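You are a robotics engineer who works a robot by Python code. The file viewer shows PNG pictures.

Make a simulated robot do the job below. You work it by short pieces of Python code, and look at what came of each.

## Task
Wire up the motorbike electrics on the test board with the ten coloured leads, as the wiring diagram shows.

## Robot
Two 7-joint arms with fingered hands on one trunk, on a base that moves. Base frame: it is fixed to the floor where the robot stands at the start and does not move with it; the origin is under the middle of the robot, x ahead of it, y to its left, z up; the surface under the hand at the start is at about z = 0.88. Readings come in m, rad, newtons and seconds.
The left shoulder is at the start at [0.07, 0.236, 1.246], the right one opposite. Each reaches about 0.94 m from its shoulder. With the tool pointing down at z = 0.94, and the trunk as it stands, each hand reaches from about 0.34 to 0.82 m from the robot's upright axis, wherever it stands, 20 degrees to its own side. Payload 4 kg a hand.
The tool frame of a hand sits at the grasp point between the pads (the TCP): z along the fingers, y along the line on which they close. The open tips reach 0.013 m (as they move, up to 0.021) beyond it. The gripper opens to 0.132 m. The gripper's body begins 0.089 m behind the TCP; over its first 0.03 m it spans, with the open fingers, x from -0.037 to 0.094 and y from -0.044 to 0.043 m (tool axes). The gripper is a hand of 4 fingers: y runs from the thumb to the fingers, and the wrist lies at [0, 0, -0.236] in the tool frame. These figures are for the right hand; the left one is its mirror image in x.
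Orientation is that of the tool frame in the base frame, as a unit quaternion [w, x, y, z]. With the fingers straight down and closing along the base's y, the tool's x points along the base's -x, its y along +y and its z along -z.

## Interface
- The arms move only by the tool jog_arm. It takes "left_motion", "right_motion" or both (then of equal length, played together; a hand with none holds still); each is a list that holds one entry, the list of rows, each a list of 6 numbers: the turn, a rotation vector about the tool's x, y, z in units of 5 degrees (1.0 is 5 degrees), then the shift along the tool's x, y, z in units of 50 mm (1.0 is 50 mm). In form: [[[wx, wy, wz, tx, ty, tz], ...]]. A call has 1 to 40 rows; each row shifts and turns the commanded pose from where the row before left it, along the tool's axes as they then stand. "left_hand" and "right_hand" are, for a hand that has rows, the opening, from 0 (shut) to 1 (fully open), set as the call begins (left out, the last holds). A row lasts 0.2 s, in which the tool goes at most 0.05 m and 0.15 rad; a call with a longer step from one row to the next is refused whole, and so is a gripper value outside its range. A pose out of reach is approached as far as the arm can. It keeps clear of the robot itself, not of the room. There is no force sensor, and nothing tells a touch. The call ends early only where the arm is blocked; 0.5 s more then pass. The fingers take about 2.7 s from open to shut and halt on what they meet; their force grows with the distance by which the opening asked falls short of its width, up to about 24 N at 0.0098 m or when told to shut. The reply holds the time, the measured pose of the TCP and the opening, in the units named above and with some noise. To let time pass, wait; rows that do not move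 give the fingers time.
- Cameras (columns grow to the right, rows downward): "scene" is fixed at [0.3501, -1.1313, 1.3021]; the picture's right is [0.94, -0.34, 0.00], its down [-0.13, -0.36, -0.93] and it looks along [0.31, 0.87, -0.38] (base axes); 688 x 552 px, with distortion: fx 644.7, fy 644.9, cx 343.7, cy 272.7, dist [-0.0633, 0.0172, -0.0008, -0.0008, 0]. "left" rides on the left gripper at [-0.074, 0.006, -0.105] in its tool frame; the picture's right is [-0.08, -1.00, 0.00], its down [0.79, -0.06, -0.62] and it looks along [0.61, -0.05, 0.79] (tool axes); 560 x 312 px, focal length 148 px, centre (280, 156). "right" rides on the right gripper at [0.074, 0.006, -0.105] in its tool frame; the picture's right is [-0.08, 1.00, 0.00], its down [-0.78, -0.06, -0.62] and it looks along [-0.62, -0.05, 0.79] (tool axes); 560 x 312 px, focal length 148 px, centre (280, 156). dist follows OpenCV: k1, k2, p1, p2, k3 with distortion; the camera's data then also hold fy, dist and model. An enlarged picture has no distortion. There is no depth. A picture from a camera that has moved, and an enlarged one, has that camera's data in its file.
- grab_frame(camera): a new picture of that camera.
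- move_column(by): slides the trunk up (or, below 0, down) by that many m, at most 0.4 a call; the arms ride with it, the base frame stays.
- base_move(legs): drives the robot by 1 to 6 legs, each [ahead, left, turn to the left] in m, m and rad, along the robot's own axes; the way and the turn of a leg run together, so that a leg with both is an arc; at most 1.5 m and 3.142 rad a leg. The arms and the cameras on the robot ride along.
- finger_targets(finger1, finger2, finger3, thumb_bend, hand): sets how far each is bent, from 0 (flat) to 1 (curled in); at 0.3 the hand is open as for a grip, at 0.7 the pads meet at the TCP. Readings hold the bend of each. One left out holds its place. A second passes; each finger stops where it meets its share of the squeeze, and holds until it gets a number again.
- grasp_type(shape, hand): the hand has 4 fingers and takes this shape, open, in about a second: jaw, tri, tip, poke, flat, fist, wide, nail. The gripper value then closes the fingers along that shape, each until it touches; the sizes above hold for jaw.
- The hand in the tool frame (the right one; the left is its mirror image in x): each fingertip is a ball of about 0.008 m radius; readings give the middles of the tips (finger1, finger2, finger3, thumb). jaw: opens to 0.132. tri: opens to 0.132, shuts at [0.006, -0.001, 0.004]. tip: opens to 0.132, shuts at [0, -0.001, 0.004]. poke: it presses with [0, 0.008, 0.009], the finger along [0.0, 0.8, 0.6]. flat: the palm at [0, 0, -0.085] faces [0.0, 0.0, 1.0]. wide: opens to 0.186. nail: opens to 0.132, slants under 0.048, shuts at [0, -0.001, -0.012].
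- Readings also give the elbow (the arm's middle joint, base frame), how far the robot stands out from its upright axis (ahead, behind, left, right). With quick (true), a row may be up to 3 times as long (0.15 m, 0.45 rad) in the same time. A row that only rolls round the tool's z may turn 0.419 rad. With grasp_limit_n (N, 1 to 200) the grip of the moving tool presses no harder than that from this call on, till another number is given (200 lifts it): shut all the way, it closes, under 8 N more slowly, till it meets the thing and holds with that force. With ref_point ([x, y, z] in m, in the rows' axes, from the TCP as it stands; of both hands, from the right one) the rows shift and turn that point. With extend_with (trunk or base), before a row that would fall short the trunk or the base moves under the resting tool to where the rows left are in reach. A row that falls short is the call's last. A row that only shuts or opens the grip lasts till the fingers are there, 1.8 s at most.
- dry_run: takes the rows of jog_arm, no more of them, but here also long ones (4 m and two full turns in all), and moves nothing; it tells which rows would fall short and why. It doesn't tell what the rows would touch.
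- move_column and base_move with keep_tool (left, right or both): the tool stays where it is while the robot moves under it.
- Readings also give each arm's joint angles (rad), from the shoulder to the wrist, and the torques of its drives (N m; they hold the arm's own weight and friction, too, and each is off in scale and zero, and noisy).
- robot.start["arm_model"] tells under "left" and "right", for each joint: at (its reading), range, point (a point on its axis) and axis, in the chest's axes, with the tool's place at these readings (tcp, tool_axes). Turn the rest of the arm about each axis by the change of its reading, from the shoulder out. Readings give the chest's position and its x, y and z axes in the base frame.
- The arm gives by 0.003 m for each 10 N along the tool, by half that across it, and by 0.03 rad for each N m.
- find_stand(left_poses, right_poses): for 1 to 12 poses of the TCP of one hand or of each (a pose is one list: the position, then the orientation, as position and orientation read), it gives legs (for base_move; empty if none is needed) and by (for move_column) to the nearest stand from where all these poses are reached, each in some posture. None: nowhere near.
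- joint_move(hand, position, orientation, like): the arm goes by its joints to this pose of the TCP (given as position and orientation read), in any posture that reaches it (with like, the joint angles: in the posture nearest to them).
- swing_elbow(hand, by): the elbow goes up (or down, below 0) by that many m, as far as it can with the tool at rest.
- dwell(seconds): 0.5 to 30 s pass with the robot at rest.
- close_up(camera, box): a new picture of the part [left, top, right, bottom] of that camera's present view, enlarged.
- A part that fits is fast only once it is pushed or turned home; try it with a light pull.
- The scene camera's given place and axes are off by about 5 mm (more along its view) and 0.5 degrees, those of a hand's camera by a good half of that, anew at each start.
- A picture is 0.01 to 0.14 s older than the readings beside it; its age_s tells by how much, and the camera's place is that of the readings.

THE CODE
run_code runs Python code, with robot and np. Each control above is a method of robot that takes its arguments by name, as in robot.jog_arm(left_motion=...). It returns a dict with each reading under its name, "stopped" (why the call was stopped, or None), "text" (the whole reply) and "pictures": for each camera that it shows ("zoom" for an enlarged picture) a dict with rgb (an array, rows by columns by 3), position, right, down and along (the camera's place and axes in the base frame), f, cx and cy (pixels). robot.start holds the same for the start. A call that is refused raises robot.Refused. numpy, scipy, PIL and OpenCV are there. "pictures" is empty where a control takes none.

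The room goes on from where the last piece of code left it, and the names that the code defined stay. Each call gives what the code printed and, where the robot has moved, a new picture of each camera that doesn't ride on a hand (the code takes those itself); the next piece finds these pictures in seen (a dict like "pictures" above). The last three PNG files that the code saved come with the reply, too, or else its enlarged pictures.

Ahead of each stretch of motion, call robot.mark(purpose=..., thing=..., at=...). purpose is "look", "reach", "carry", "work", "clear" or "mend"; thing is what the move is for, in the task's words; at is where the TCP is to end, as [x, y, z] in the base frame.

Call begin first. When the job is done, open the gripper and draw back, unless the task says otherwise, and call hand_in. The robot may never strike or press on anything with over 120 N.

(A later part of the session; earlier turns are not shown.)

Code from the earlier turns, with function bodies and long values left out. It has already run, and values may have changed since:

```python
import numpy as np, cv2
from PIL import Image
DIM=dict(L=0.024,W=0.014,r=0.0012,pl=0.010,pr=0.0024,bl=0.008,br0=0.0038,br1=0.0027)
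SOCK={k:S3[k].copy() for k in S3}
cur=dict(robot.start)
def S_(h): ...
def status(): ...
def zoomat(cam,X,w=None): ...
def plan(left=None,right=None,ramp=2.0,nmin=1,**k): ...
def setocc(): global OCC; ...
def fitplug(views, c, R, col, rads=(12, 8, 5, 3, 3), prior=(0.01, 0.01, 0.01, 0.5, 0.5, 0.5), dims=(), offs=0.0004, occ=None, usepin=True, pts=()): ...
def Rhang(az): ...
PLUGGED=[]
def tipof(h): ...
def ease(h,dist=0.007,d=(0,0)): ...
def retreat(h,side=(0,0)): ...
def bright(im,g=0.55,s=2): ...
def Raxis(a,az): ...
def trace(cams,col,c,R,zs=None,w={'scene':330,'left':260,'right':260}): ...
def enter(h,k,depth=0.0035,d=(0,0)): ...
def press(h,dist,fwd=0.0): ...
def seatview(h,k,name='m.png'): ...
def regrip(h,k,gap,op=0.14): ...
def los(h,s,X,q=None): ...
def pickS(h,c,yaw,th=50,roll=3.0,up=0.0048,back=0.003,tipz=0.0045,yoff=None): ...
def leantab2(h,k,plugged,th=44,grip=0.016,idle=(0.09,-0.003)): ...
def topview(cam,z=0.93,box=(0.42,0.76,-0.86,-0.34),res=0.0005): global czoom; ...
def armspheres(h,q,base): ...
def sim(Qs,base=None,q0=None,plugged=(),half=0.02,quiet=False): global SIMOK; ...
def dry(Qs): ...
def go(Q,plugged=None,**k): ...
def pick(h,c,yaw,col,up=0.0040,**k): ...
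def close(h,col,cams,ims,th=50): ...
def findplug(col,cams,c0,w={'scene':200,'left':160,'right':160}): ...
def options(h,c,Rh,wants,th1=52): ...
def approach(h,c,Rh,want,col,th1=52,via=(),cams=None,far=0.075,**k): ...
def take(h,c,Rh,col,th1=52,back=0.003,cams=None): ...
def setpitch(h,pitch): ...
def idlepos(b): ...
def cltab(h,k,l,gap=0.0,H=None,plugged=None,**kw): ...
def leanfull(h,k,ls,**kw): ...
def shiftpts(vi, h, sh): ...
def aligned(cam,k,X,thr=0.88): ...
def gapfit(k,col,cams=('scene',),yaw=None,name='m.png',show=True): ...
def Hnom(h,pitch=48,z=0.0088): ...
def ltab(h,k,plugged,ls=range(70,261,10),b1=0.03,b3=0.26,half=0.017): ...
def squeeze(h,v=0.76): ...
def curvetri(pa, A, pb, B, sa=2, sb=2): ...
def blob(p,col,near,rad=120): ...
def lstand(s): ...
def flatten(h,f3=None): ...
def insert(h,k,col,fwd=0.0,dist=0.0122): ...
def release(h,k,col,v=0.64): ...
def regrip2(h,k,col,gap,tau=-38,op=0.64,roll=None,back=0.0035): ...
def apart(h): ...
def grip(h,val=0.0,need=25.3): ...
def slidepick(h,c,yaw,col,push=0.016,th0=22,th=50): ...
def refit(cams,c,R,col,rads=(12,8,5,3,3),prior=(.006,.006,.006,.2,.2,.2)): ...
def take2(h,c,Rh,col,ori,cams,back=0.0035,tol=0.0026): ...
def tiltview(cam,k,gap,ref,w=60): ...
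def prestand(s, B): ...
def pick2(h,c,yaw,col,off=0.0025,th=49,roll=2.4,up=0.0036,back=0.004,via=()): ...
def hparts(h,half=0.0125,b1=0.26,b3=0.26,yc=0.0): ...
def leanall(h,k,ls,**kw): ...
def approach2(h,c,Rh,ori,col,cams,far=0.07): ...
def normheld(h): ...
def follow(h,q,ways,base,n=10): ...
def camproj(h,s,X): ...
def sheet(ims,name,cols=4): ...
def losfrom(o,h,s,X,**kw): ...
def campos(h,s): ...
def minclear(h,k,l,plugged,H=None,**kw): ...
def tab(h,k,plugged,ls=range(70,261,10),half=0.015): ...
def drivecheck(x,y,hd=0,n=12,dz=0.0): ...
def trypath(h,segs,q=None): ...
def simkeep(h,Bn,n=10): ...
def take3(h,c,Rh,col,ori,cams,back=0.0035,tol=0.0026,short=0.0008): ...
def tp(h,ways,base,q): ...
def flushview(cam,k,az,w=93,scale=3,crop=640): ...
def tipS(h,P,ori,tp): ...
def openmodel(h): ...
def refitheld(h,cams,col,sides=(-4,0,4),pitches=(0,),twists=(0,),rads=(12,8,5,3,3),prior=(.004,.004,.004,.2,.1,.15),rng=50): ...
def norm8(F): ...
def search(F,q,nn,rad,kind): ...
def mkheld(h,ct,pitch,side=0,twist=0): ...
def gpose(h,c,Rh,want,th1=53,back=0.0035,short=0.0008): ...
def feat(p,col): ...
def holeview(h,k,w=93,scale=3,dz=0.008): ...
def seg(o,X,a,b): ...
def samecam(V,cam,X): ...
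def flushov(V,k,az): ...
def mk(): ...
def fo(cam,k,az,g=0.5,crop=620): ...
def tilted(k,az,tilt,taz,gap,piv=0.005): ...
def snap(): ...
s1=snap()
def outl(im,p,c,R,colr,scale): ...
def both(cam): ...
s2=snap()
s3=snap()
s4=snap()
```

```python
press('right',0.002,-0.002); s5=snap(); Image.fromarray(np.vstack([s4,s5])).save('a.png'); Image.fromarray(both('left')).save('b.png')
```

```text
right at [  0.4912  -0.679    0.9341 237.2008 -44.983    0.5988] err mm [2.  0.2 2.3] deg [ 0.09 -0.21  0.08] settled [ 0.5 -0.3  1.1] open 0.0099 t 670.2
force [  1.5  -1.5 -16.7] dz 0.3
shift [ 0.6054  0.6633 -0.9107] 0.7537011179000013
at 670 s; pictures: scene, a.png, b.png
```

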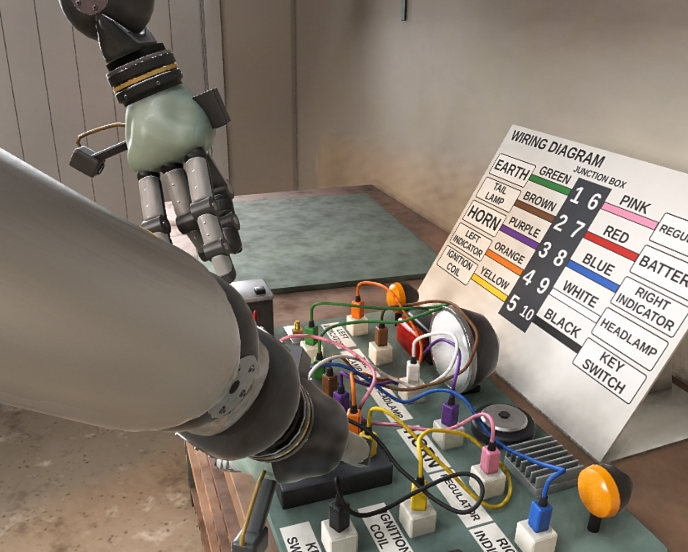

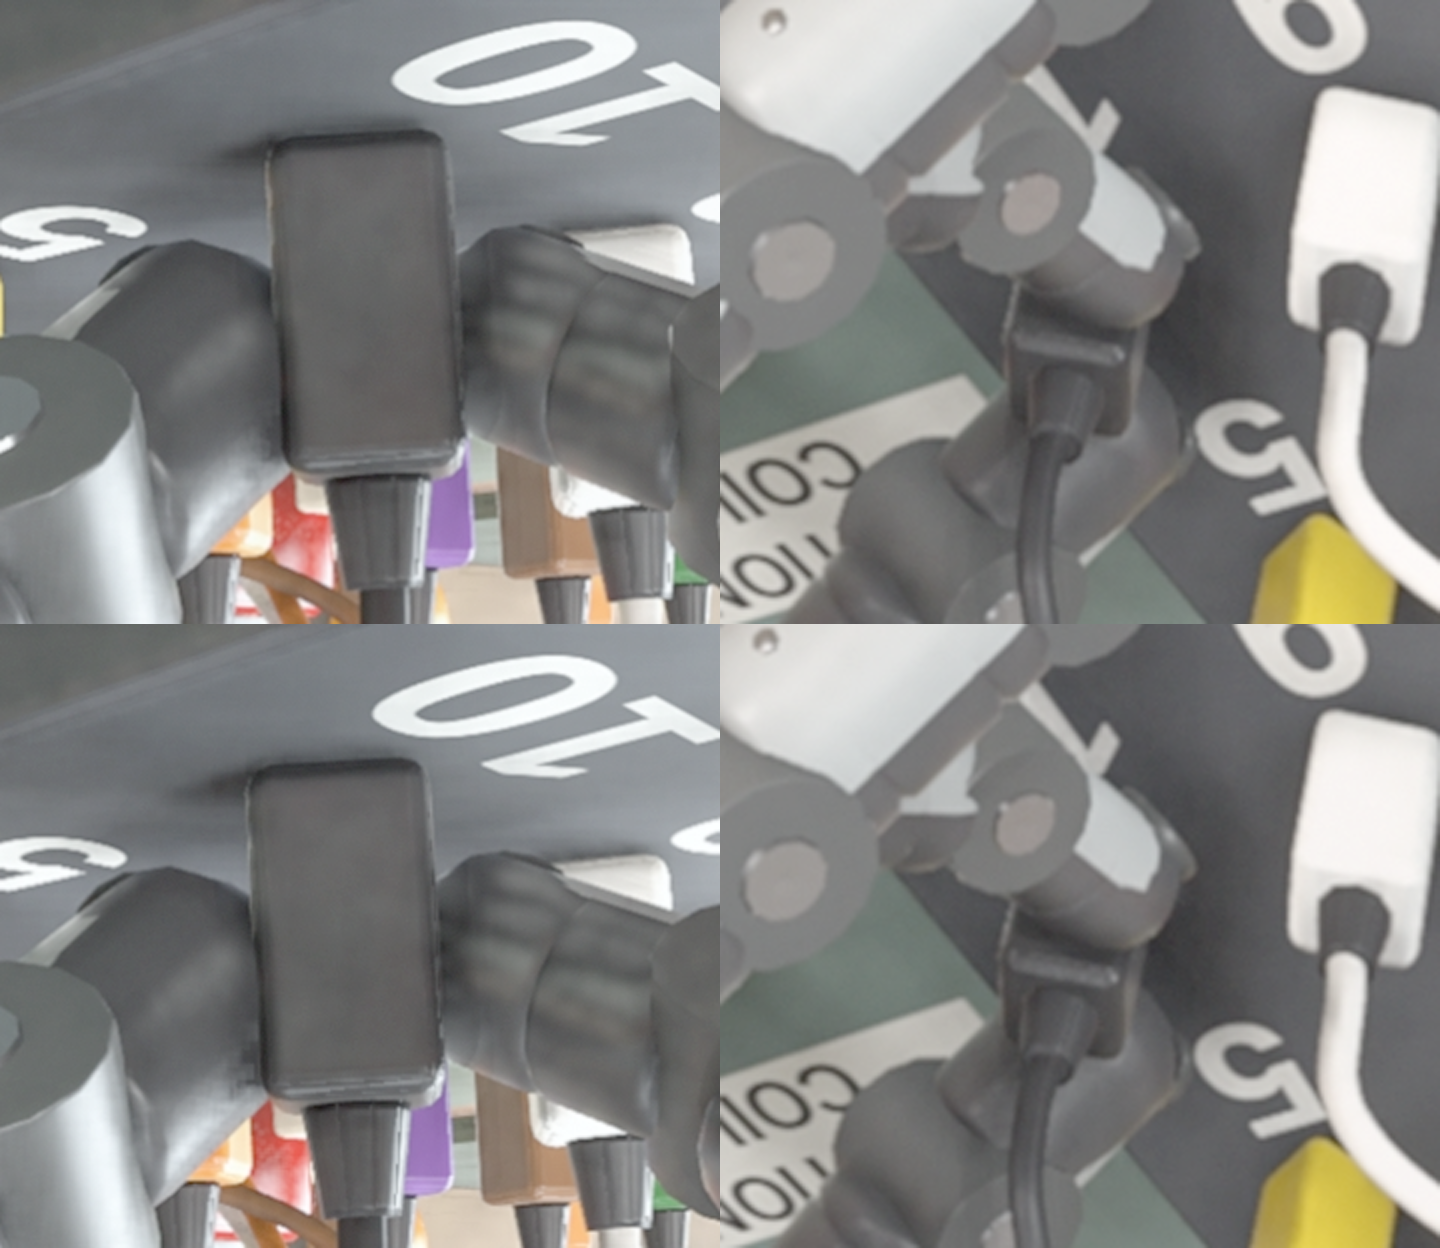

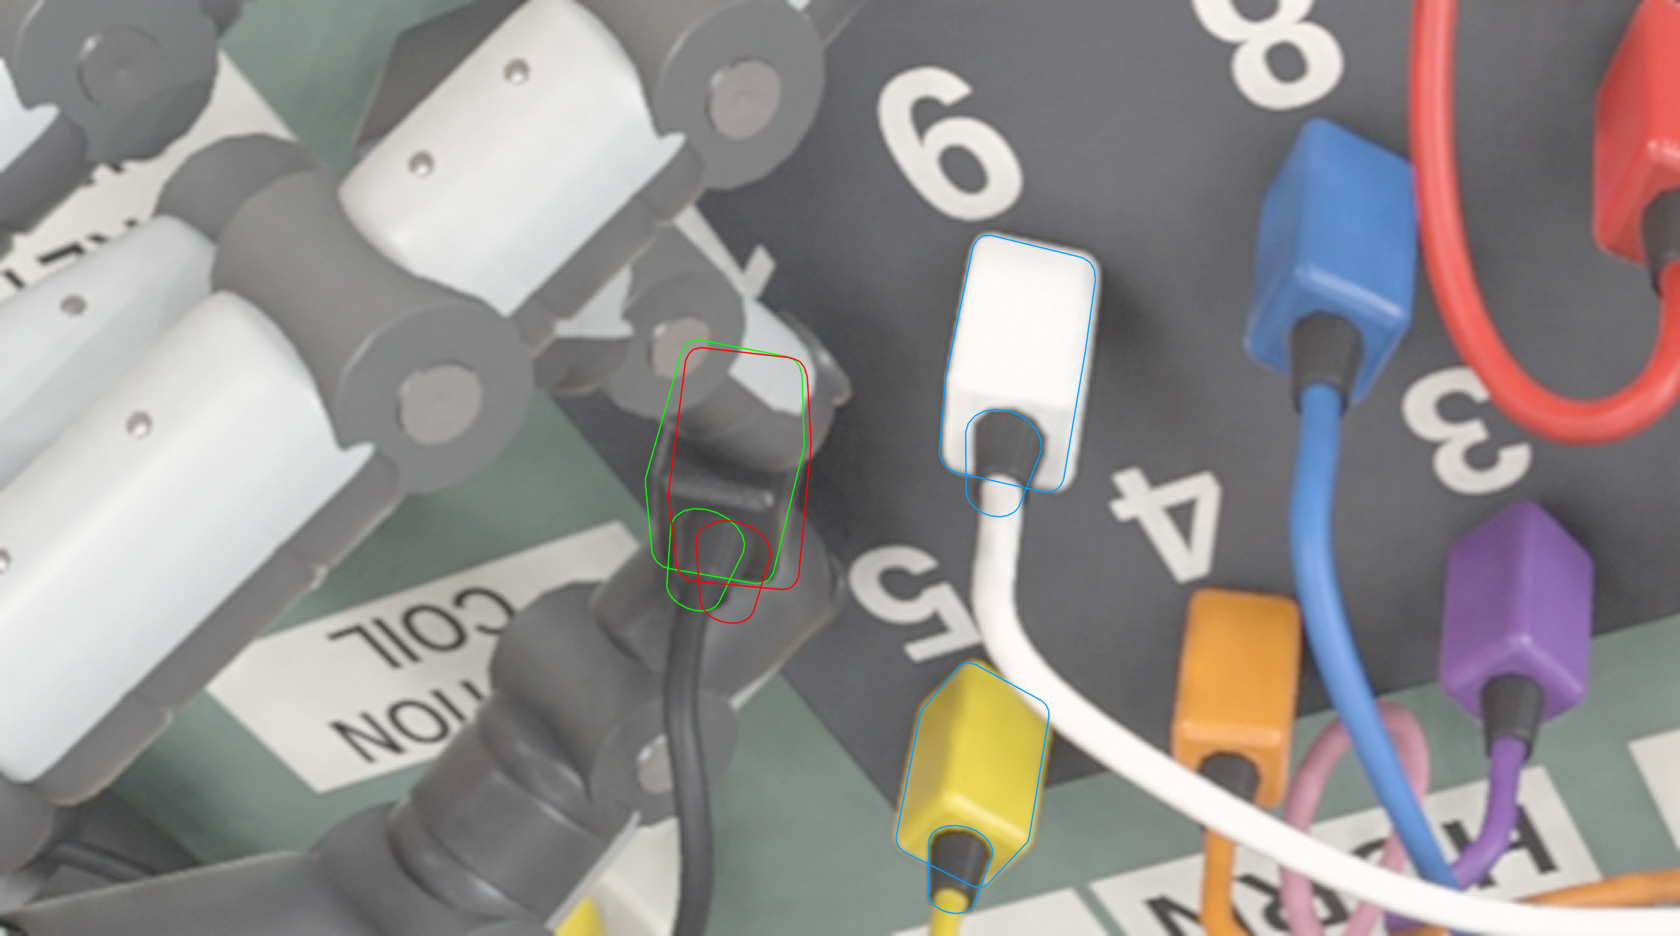

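```python
robot.mark(purpose='work',thing='black plug in socket 10',at=[float(x) for x in S_('right')[:3]])
ease('right',0.0085,d=(0.0013,0.0022)); s6=snap(); Image.fromarray(np.vstack([s5,s6])).save('a.png')
```

```text
right at [  0.4915  -0.679    0.9338 236.7723 -44.3046   0.1648] err mm [-0.9 -2.2 -8.8] deg [-0.43  0.68 -0.43] settled [ 0.5 -1.  -0.4] open 0.0099 t 670.9
force [ 1.8 -0.6 -2.8] dz -0.3
at 671 s; pictures: scene, a.png
```

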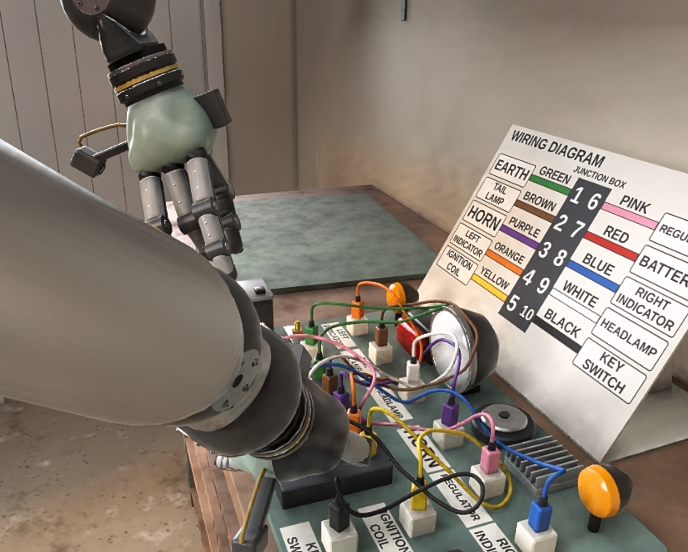

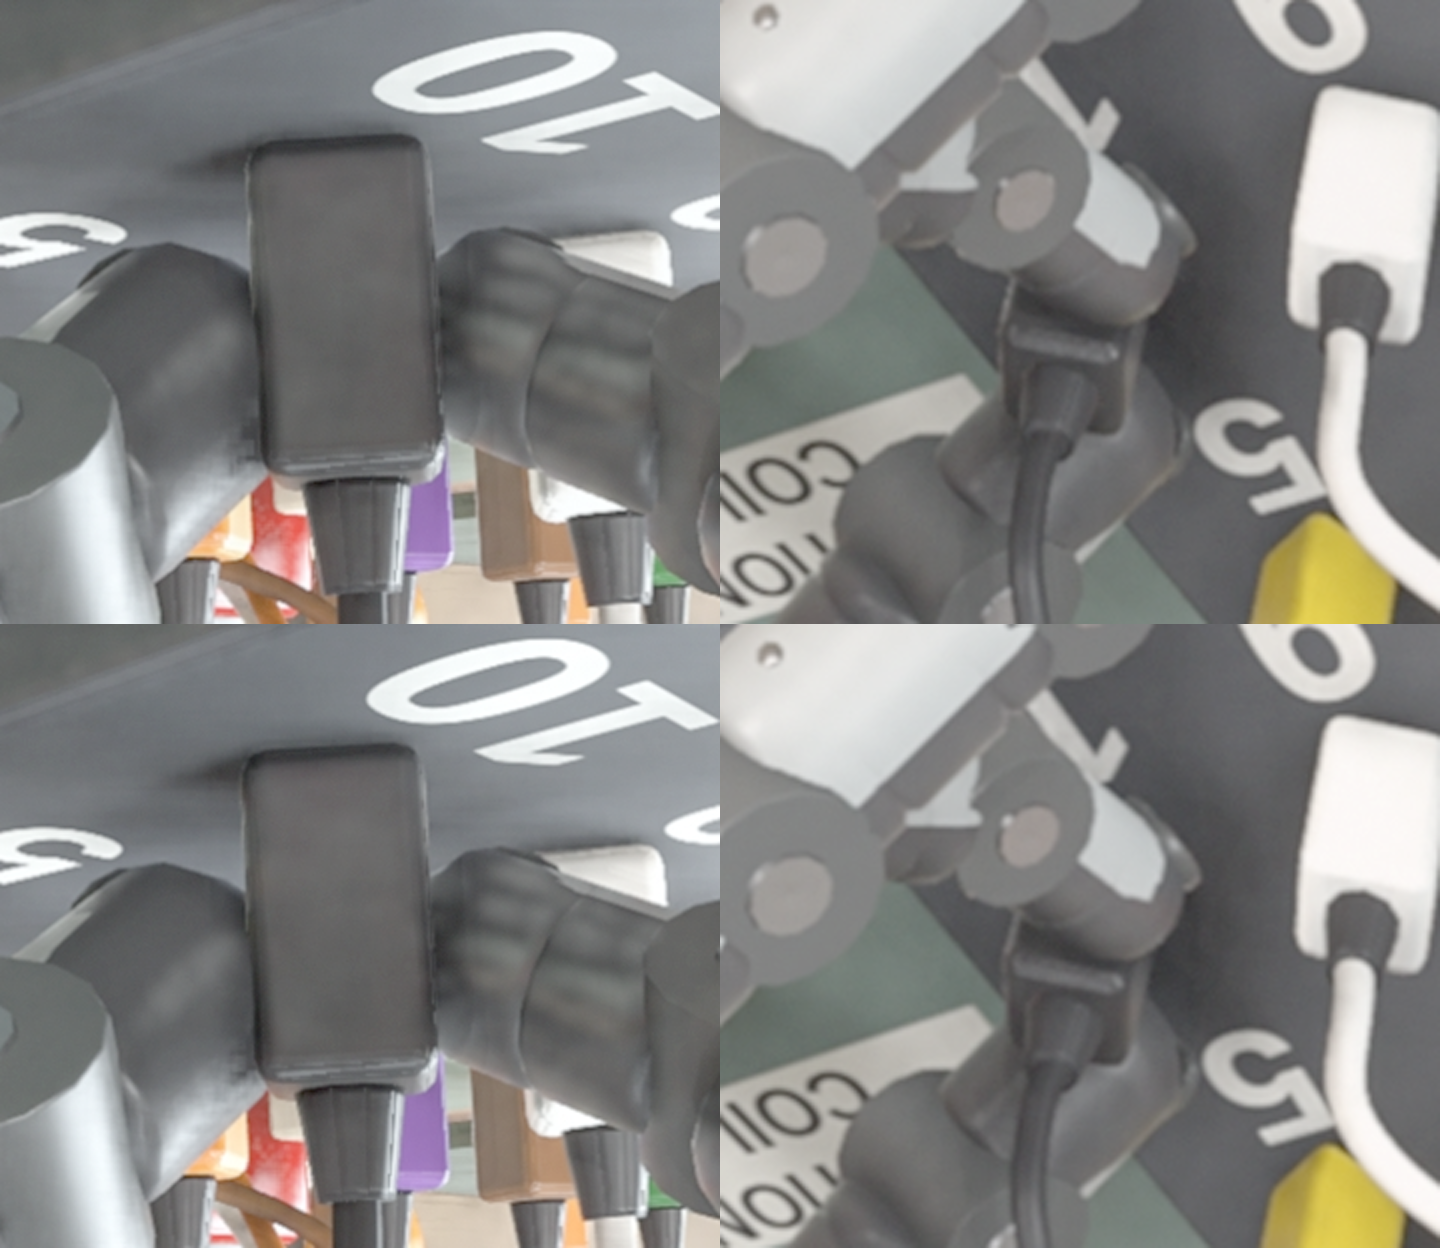

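```python
ease('right',0.002); s7=snap()
PLUGGED.remove('10'); release('right','10','black')
rest=np.array([0.30,-0.87,1.07,222,-30,0.]); robot.mark(purpose='clear',thing='black plug in socket 10',at=[float(x) for x in rest[:3]])
go(plan(right=retreat('right',side=(0,-0.015))+[rest]))
Image.fromarray(np.vstack([s6,s7])).save('b.png')
sheet([fo('scene','10',237,0.45,900),fo('scene','KEY',115,0.45,900)],'a.png',2)
```

```text
right at [  0.4901  -0.6778   0.9341 236.7885 -44.2408   0.1522] err mm [-1.5  1.2 -1.6] deg [ 0.02  0.06 -0.01] settled [-0.8  0.1 -0.3] open 0.0098 t 671.3
force [-1.1 -2.   2.1] dz 0.4
right [0.19, 0.64, 0.18, 0.64]
right rows 11 joint margin min 0.18 end 0.18 | hand 0.003 p10 at 0 | arm 0.094 key at 0 q [ 1.32  1.54 -1.69  2.34 -0.79 -0.12 -0.3 ]
arm-arm 0.043 at 4, end 0.199
dry ok
right at [  0.3022  -0.8713   1.0671 221.9296 -29.9579  -0.2328] err mm [ 2.2 -1.3 -2.9] deg [-0.07  0.04 -0.23] settled [1.4 1.4 1.4] open 0.0908 t 676.1
at 676 s; pictures: scene, b.png, a.png
```

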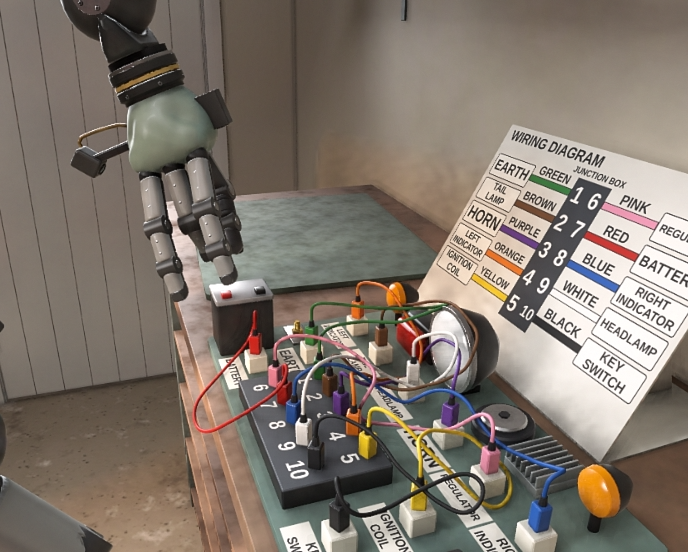

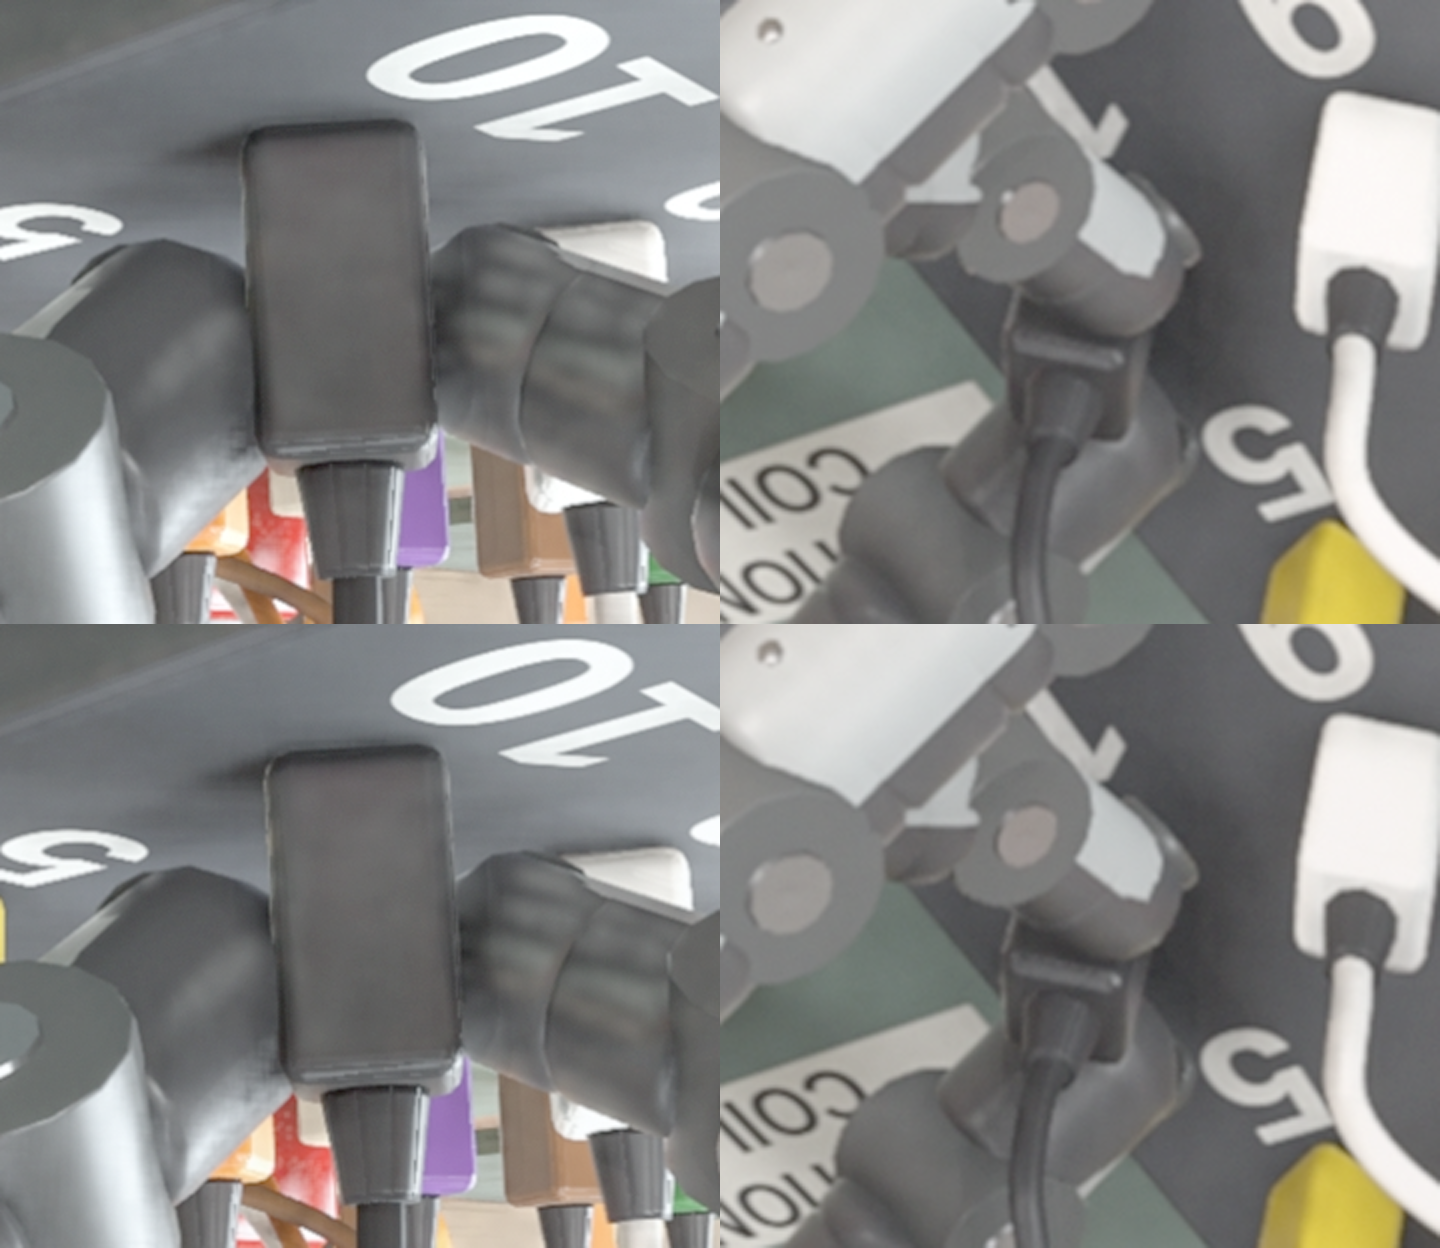

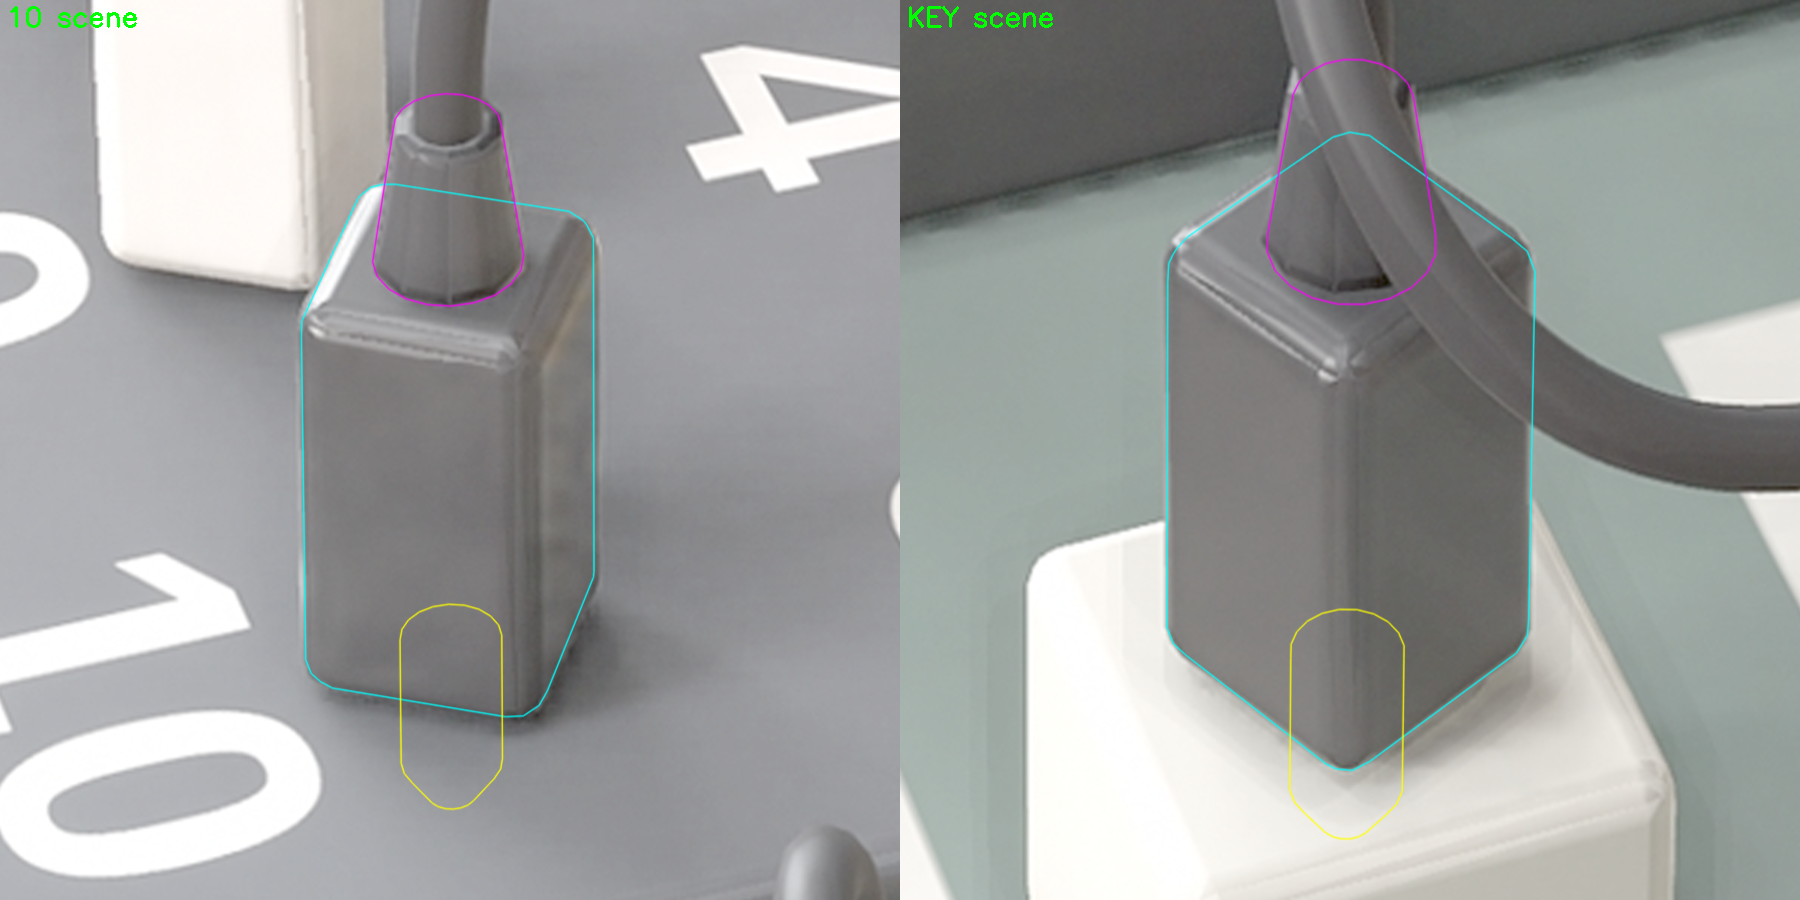

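```python
def bestyaw(k,col,cam='scene'):
    p=zoomat(cam,SOCK[k]+[0,0,0.014]); out=[]; setocc()
    for y in range(0,90,10):
        c1,R1,D,O,e=fitplug([p],SOCK[k]+[0,0,DIM['L']/2+0.0002],Rhang(y),col,rads=(4,3,3),prior=(.002,.0002,.0002,.2,.03,.03),usepin=False); out.append((e,c1,R1))
    e,c1,R1=min(out,key=lambda t:t[0]); az=np.degrees(np.arctan2(R1[1,2],R1[0,2])); print(k,'az %.0f gap %.2f tilt %.1f e %.2f'%(az,(c1[2]-DIM['L']/2-SOCK[k][2])*1000,np.degrees(np.arccos(-R1[2,0])),e)); return az
ims=[fo('scene',k,bestyaw(k,col),0.7) for k,col in(('RIND','blue'),('HORN','purple'),('3','purple'),('REG','pink'),('BAT','red'),('LIND','orange'))]; sheet(ims,'a.png',3)
ims=[fo('left',k,az,0.7,460) for k,az in(('9',234),('8',220),('3',30),('7',230),('6',128),('1',163),('2',20),('4',60))]; sheet(ims,'b.png',4)
```

```text
RIND az 53 gap 1.40 tilt 0.1 e 0.37
HORN az 55 gap -0.45 tilt 0.3 e 0.37
3 az 62 gap 0.78 tilt 0.7 e 0.47
REG az 45 gap 0.24 tilt 0.2 e 0.38
BAT az 13 gap 0.16 tilt 0.1 e 0.51
LIND az 72 gap 0.78 tilt 0.0 e 0.40
at 676 s; pictures: a.png, b.png
```

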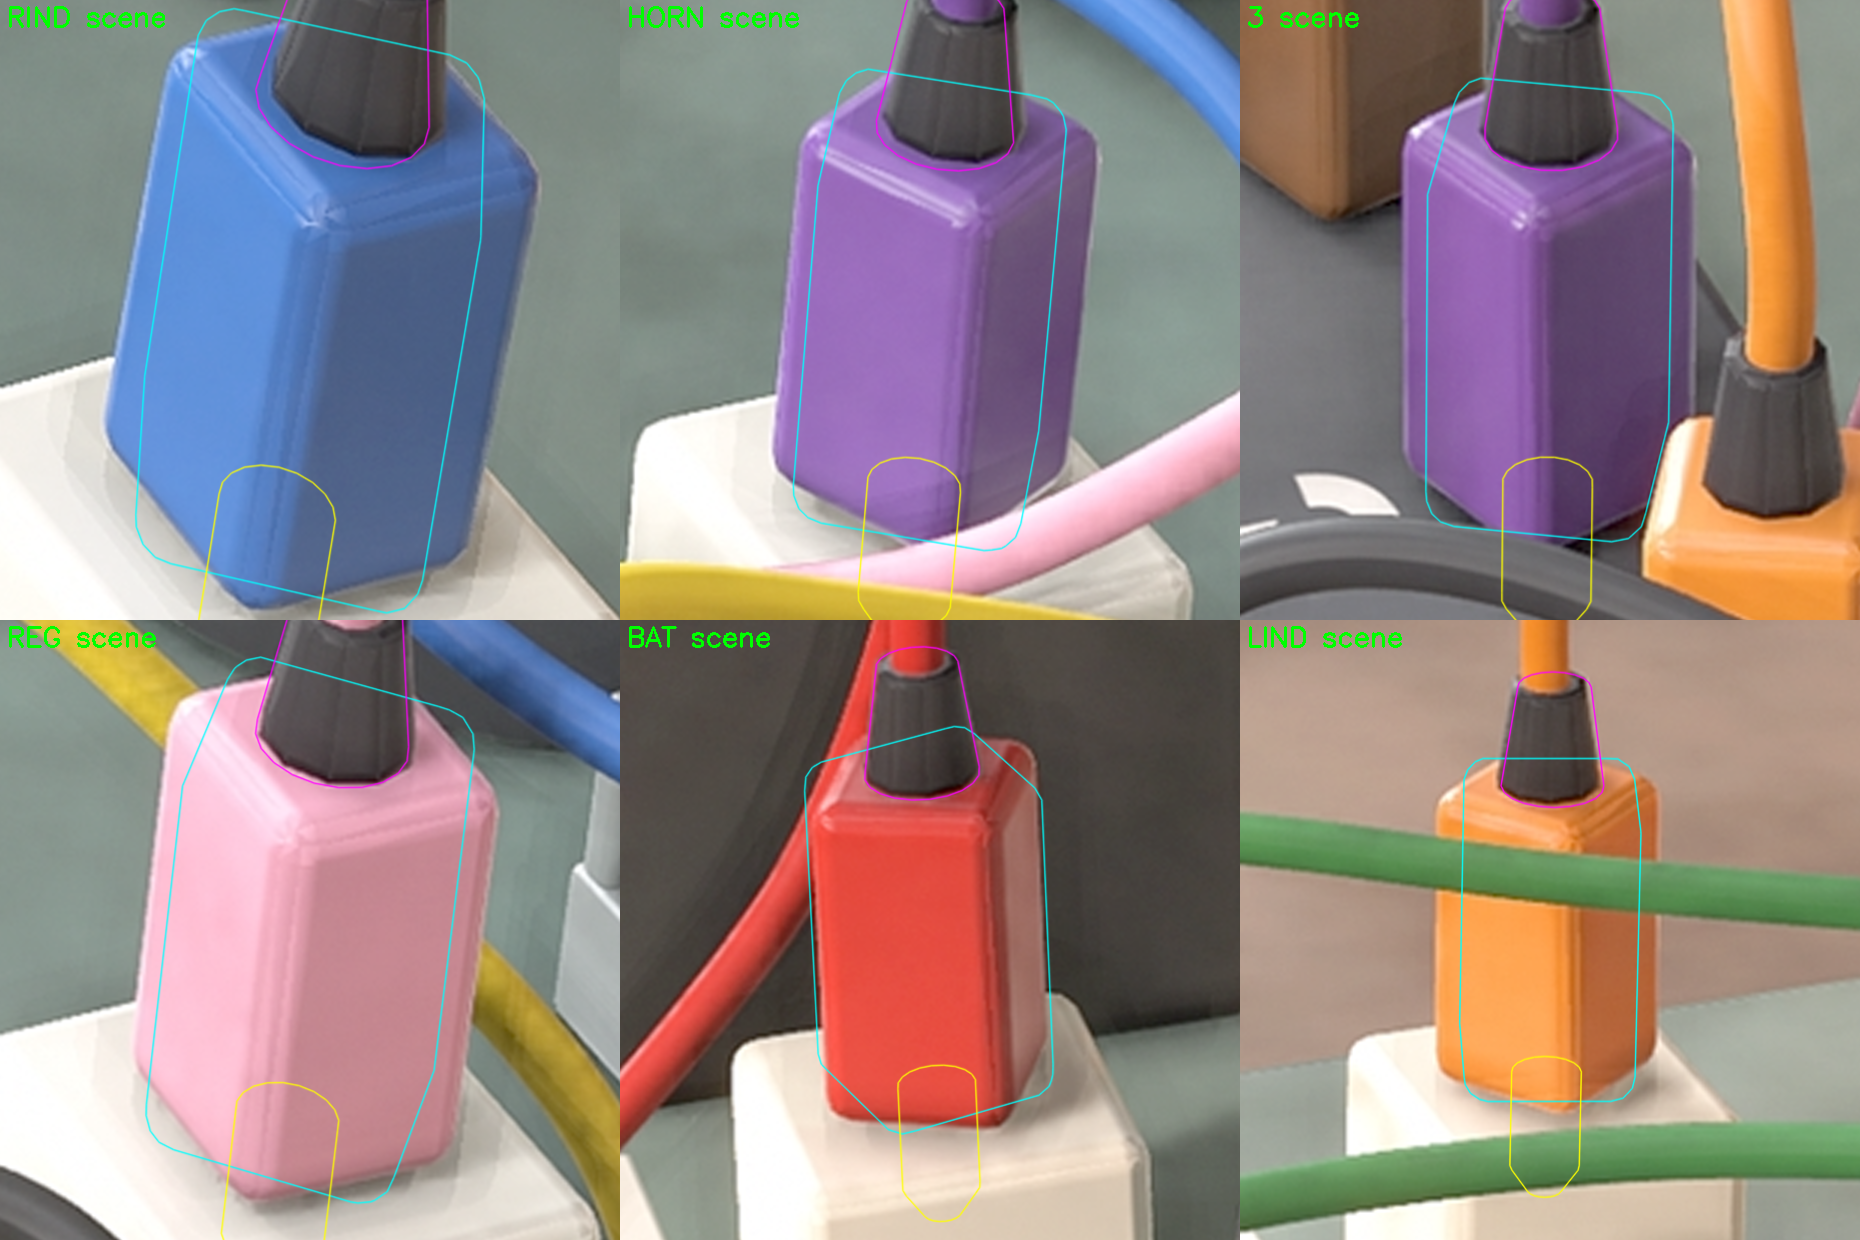

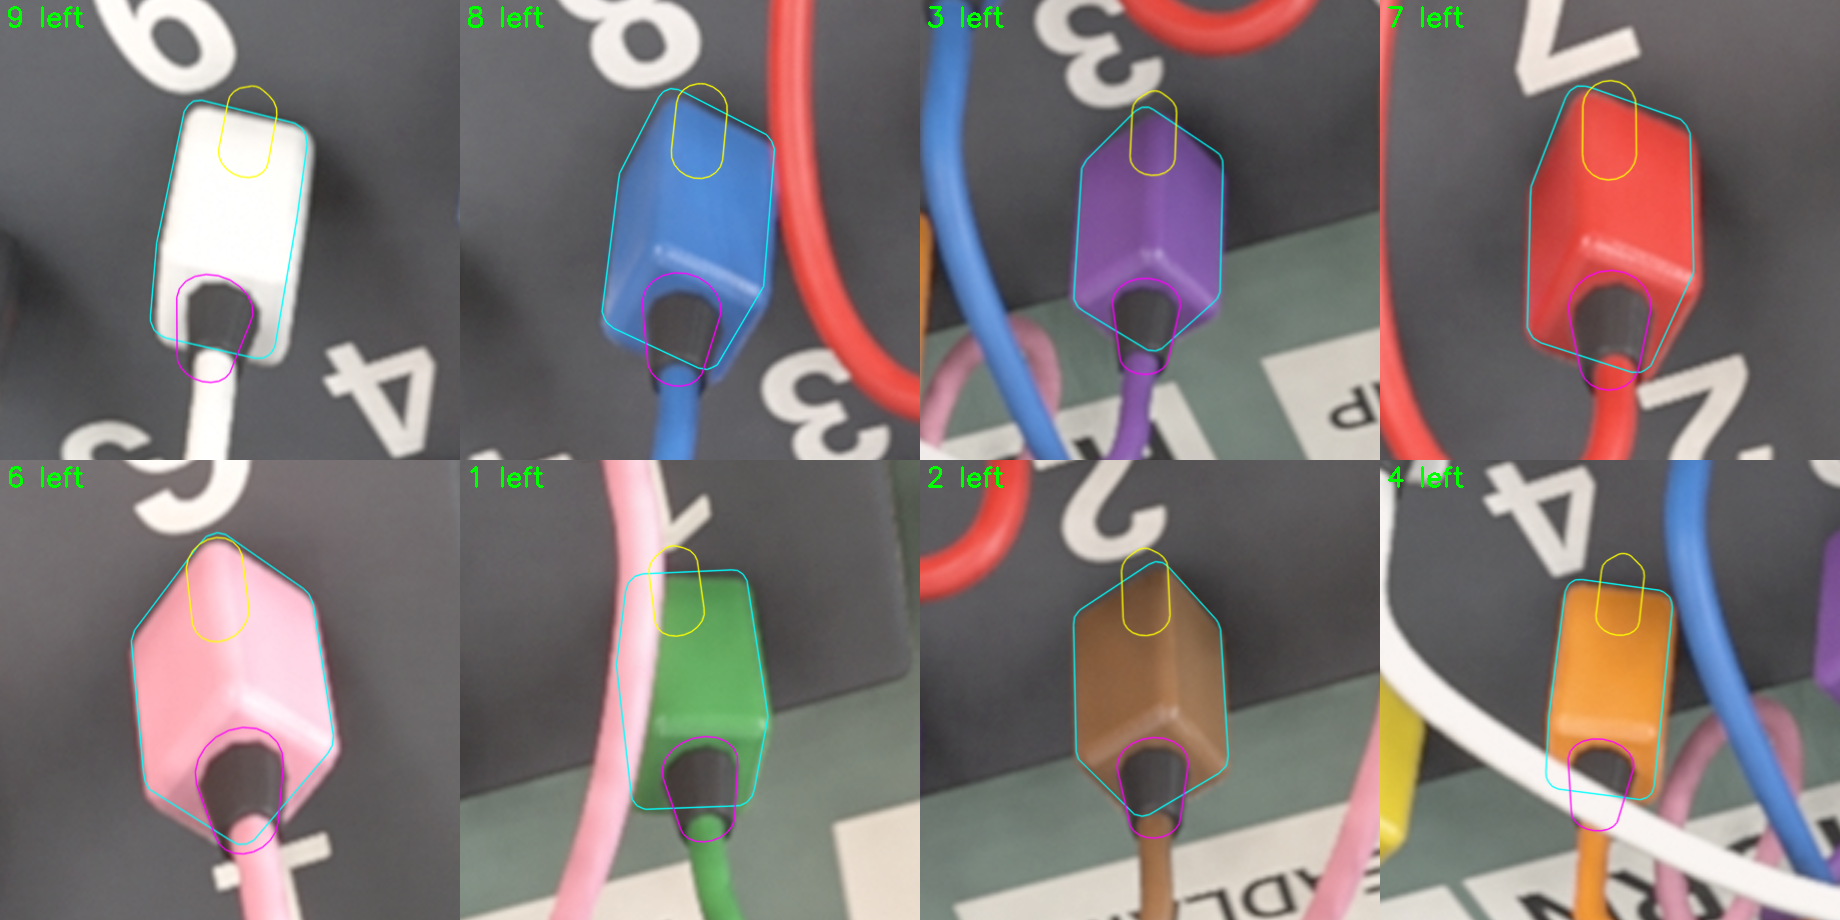

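```python
fl=np.array([0.37,-0.33,1.14,-215,-22,0.]); fr=S_('right')+[-0.01,-0.02,0.01,0,0,0]
Q=plan(left=[fl],right=[fr],nmin=10)
robot.mark(purpose='clear',thing='hands away from the test board',at=[float(x) for x in fl[:3]])
go(Q,left_hand=1.0,right_hand=1.0,wait=1.8); status(); print(cur['left_bend'],cur['right_bend'])
Image.fromarray(bright(robot.grab_frame(camera='scene')['pictures']['scene']['rgb'],0.8,2)).save('a.png')
p=robot.close_up(camera='scene',box=[180,250,560,552])['pictures']['zoom']['rgb']; Image.fromarray(bright(p,0.8,2)).save('b.png')
```

```text
left rows 10 joint margin min -0.05 end -0.05 | hand 0.128 p6 at 0 | arm 0.268 shelf at 0 q [ 0.49  1.36 -0.43  2.5  -1.46 -0.18  0.6 ]
right rows 10 joint margin min 0.19 end 0.20 | hand 0.155 scenecam at 10 | arm 0.143 scenecam at 2 q [ 1.35  1.6  -1.69  2.32 -0.81 -0.05 -0.35]
arm-arm 0.200 at 0, end 0.408
dry: left hand would fall short: row 5, 6, 7, 8, 9, 10 (row 5: joint 4 at its end (1 is at the shoulder); short by 0.009 m and 0.0 rad; the last pose is in reach with the trunk moved by -0.3 m; with extend_with the robot looks for a place from which the rows are in reach)
left fingertips at the last pose, as now bent (base frame): [[0.307, -0.383, 1.129], [0.36, -0.347, 1.136], [0.343, -0.407, 1.145], [0.381, -0.315, 1.136]]
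right fingertips at the last pose, as now bent (base frame): [[0.221, -0.842, 1.065], [0.281, -0.877, 1.074], [0.251, -0.815, 1.088], [0.306, -0.905, 1.075]]
NOT RUN
t 676.1 base [-0.0237, -0.5146, -0.235] chest [-0.0202, -0.5184, 1.4341]
left [   0.4419   -0.5599    1.0904 -205.0554  -21.8847    0.0891] open 0.0849 q [ 1.7   0.44 -1.88  2.2  -1.28 -0.44  1.53]
right [  0.3022  -0.8713   1.0671 221.9296 -29.9579  -0.2328] open 0.0908 q [ 1.67  1.54 -2.05  2.33 -0.77 -0.12 -0.32]
[0.27, 0.64, 0.27, 0.64] [0.19, 0.64, 0.18, 0.63]
at 676 s; pictures: scene, a.png, b.png
```

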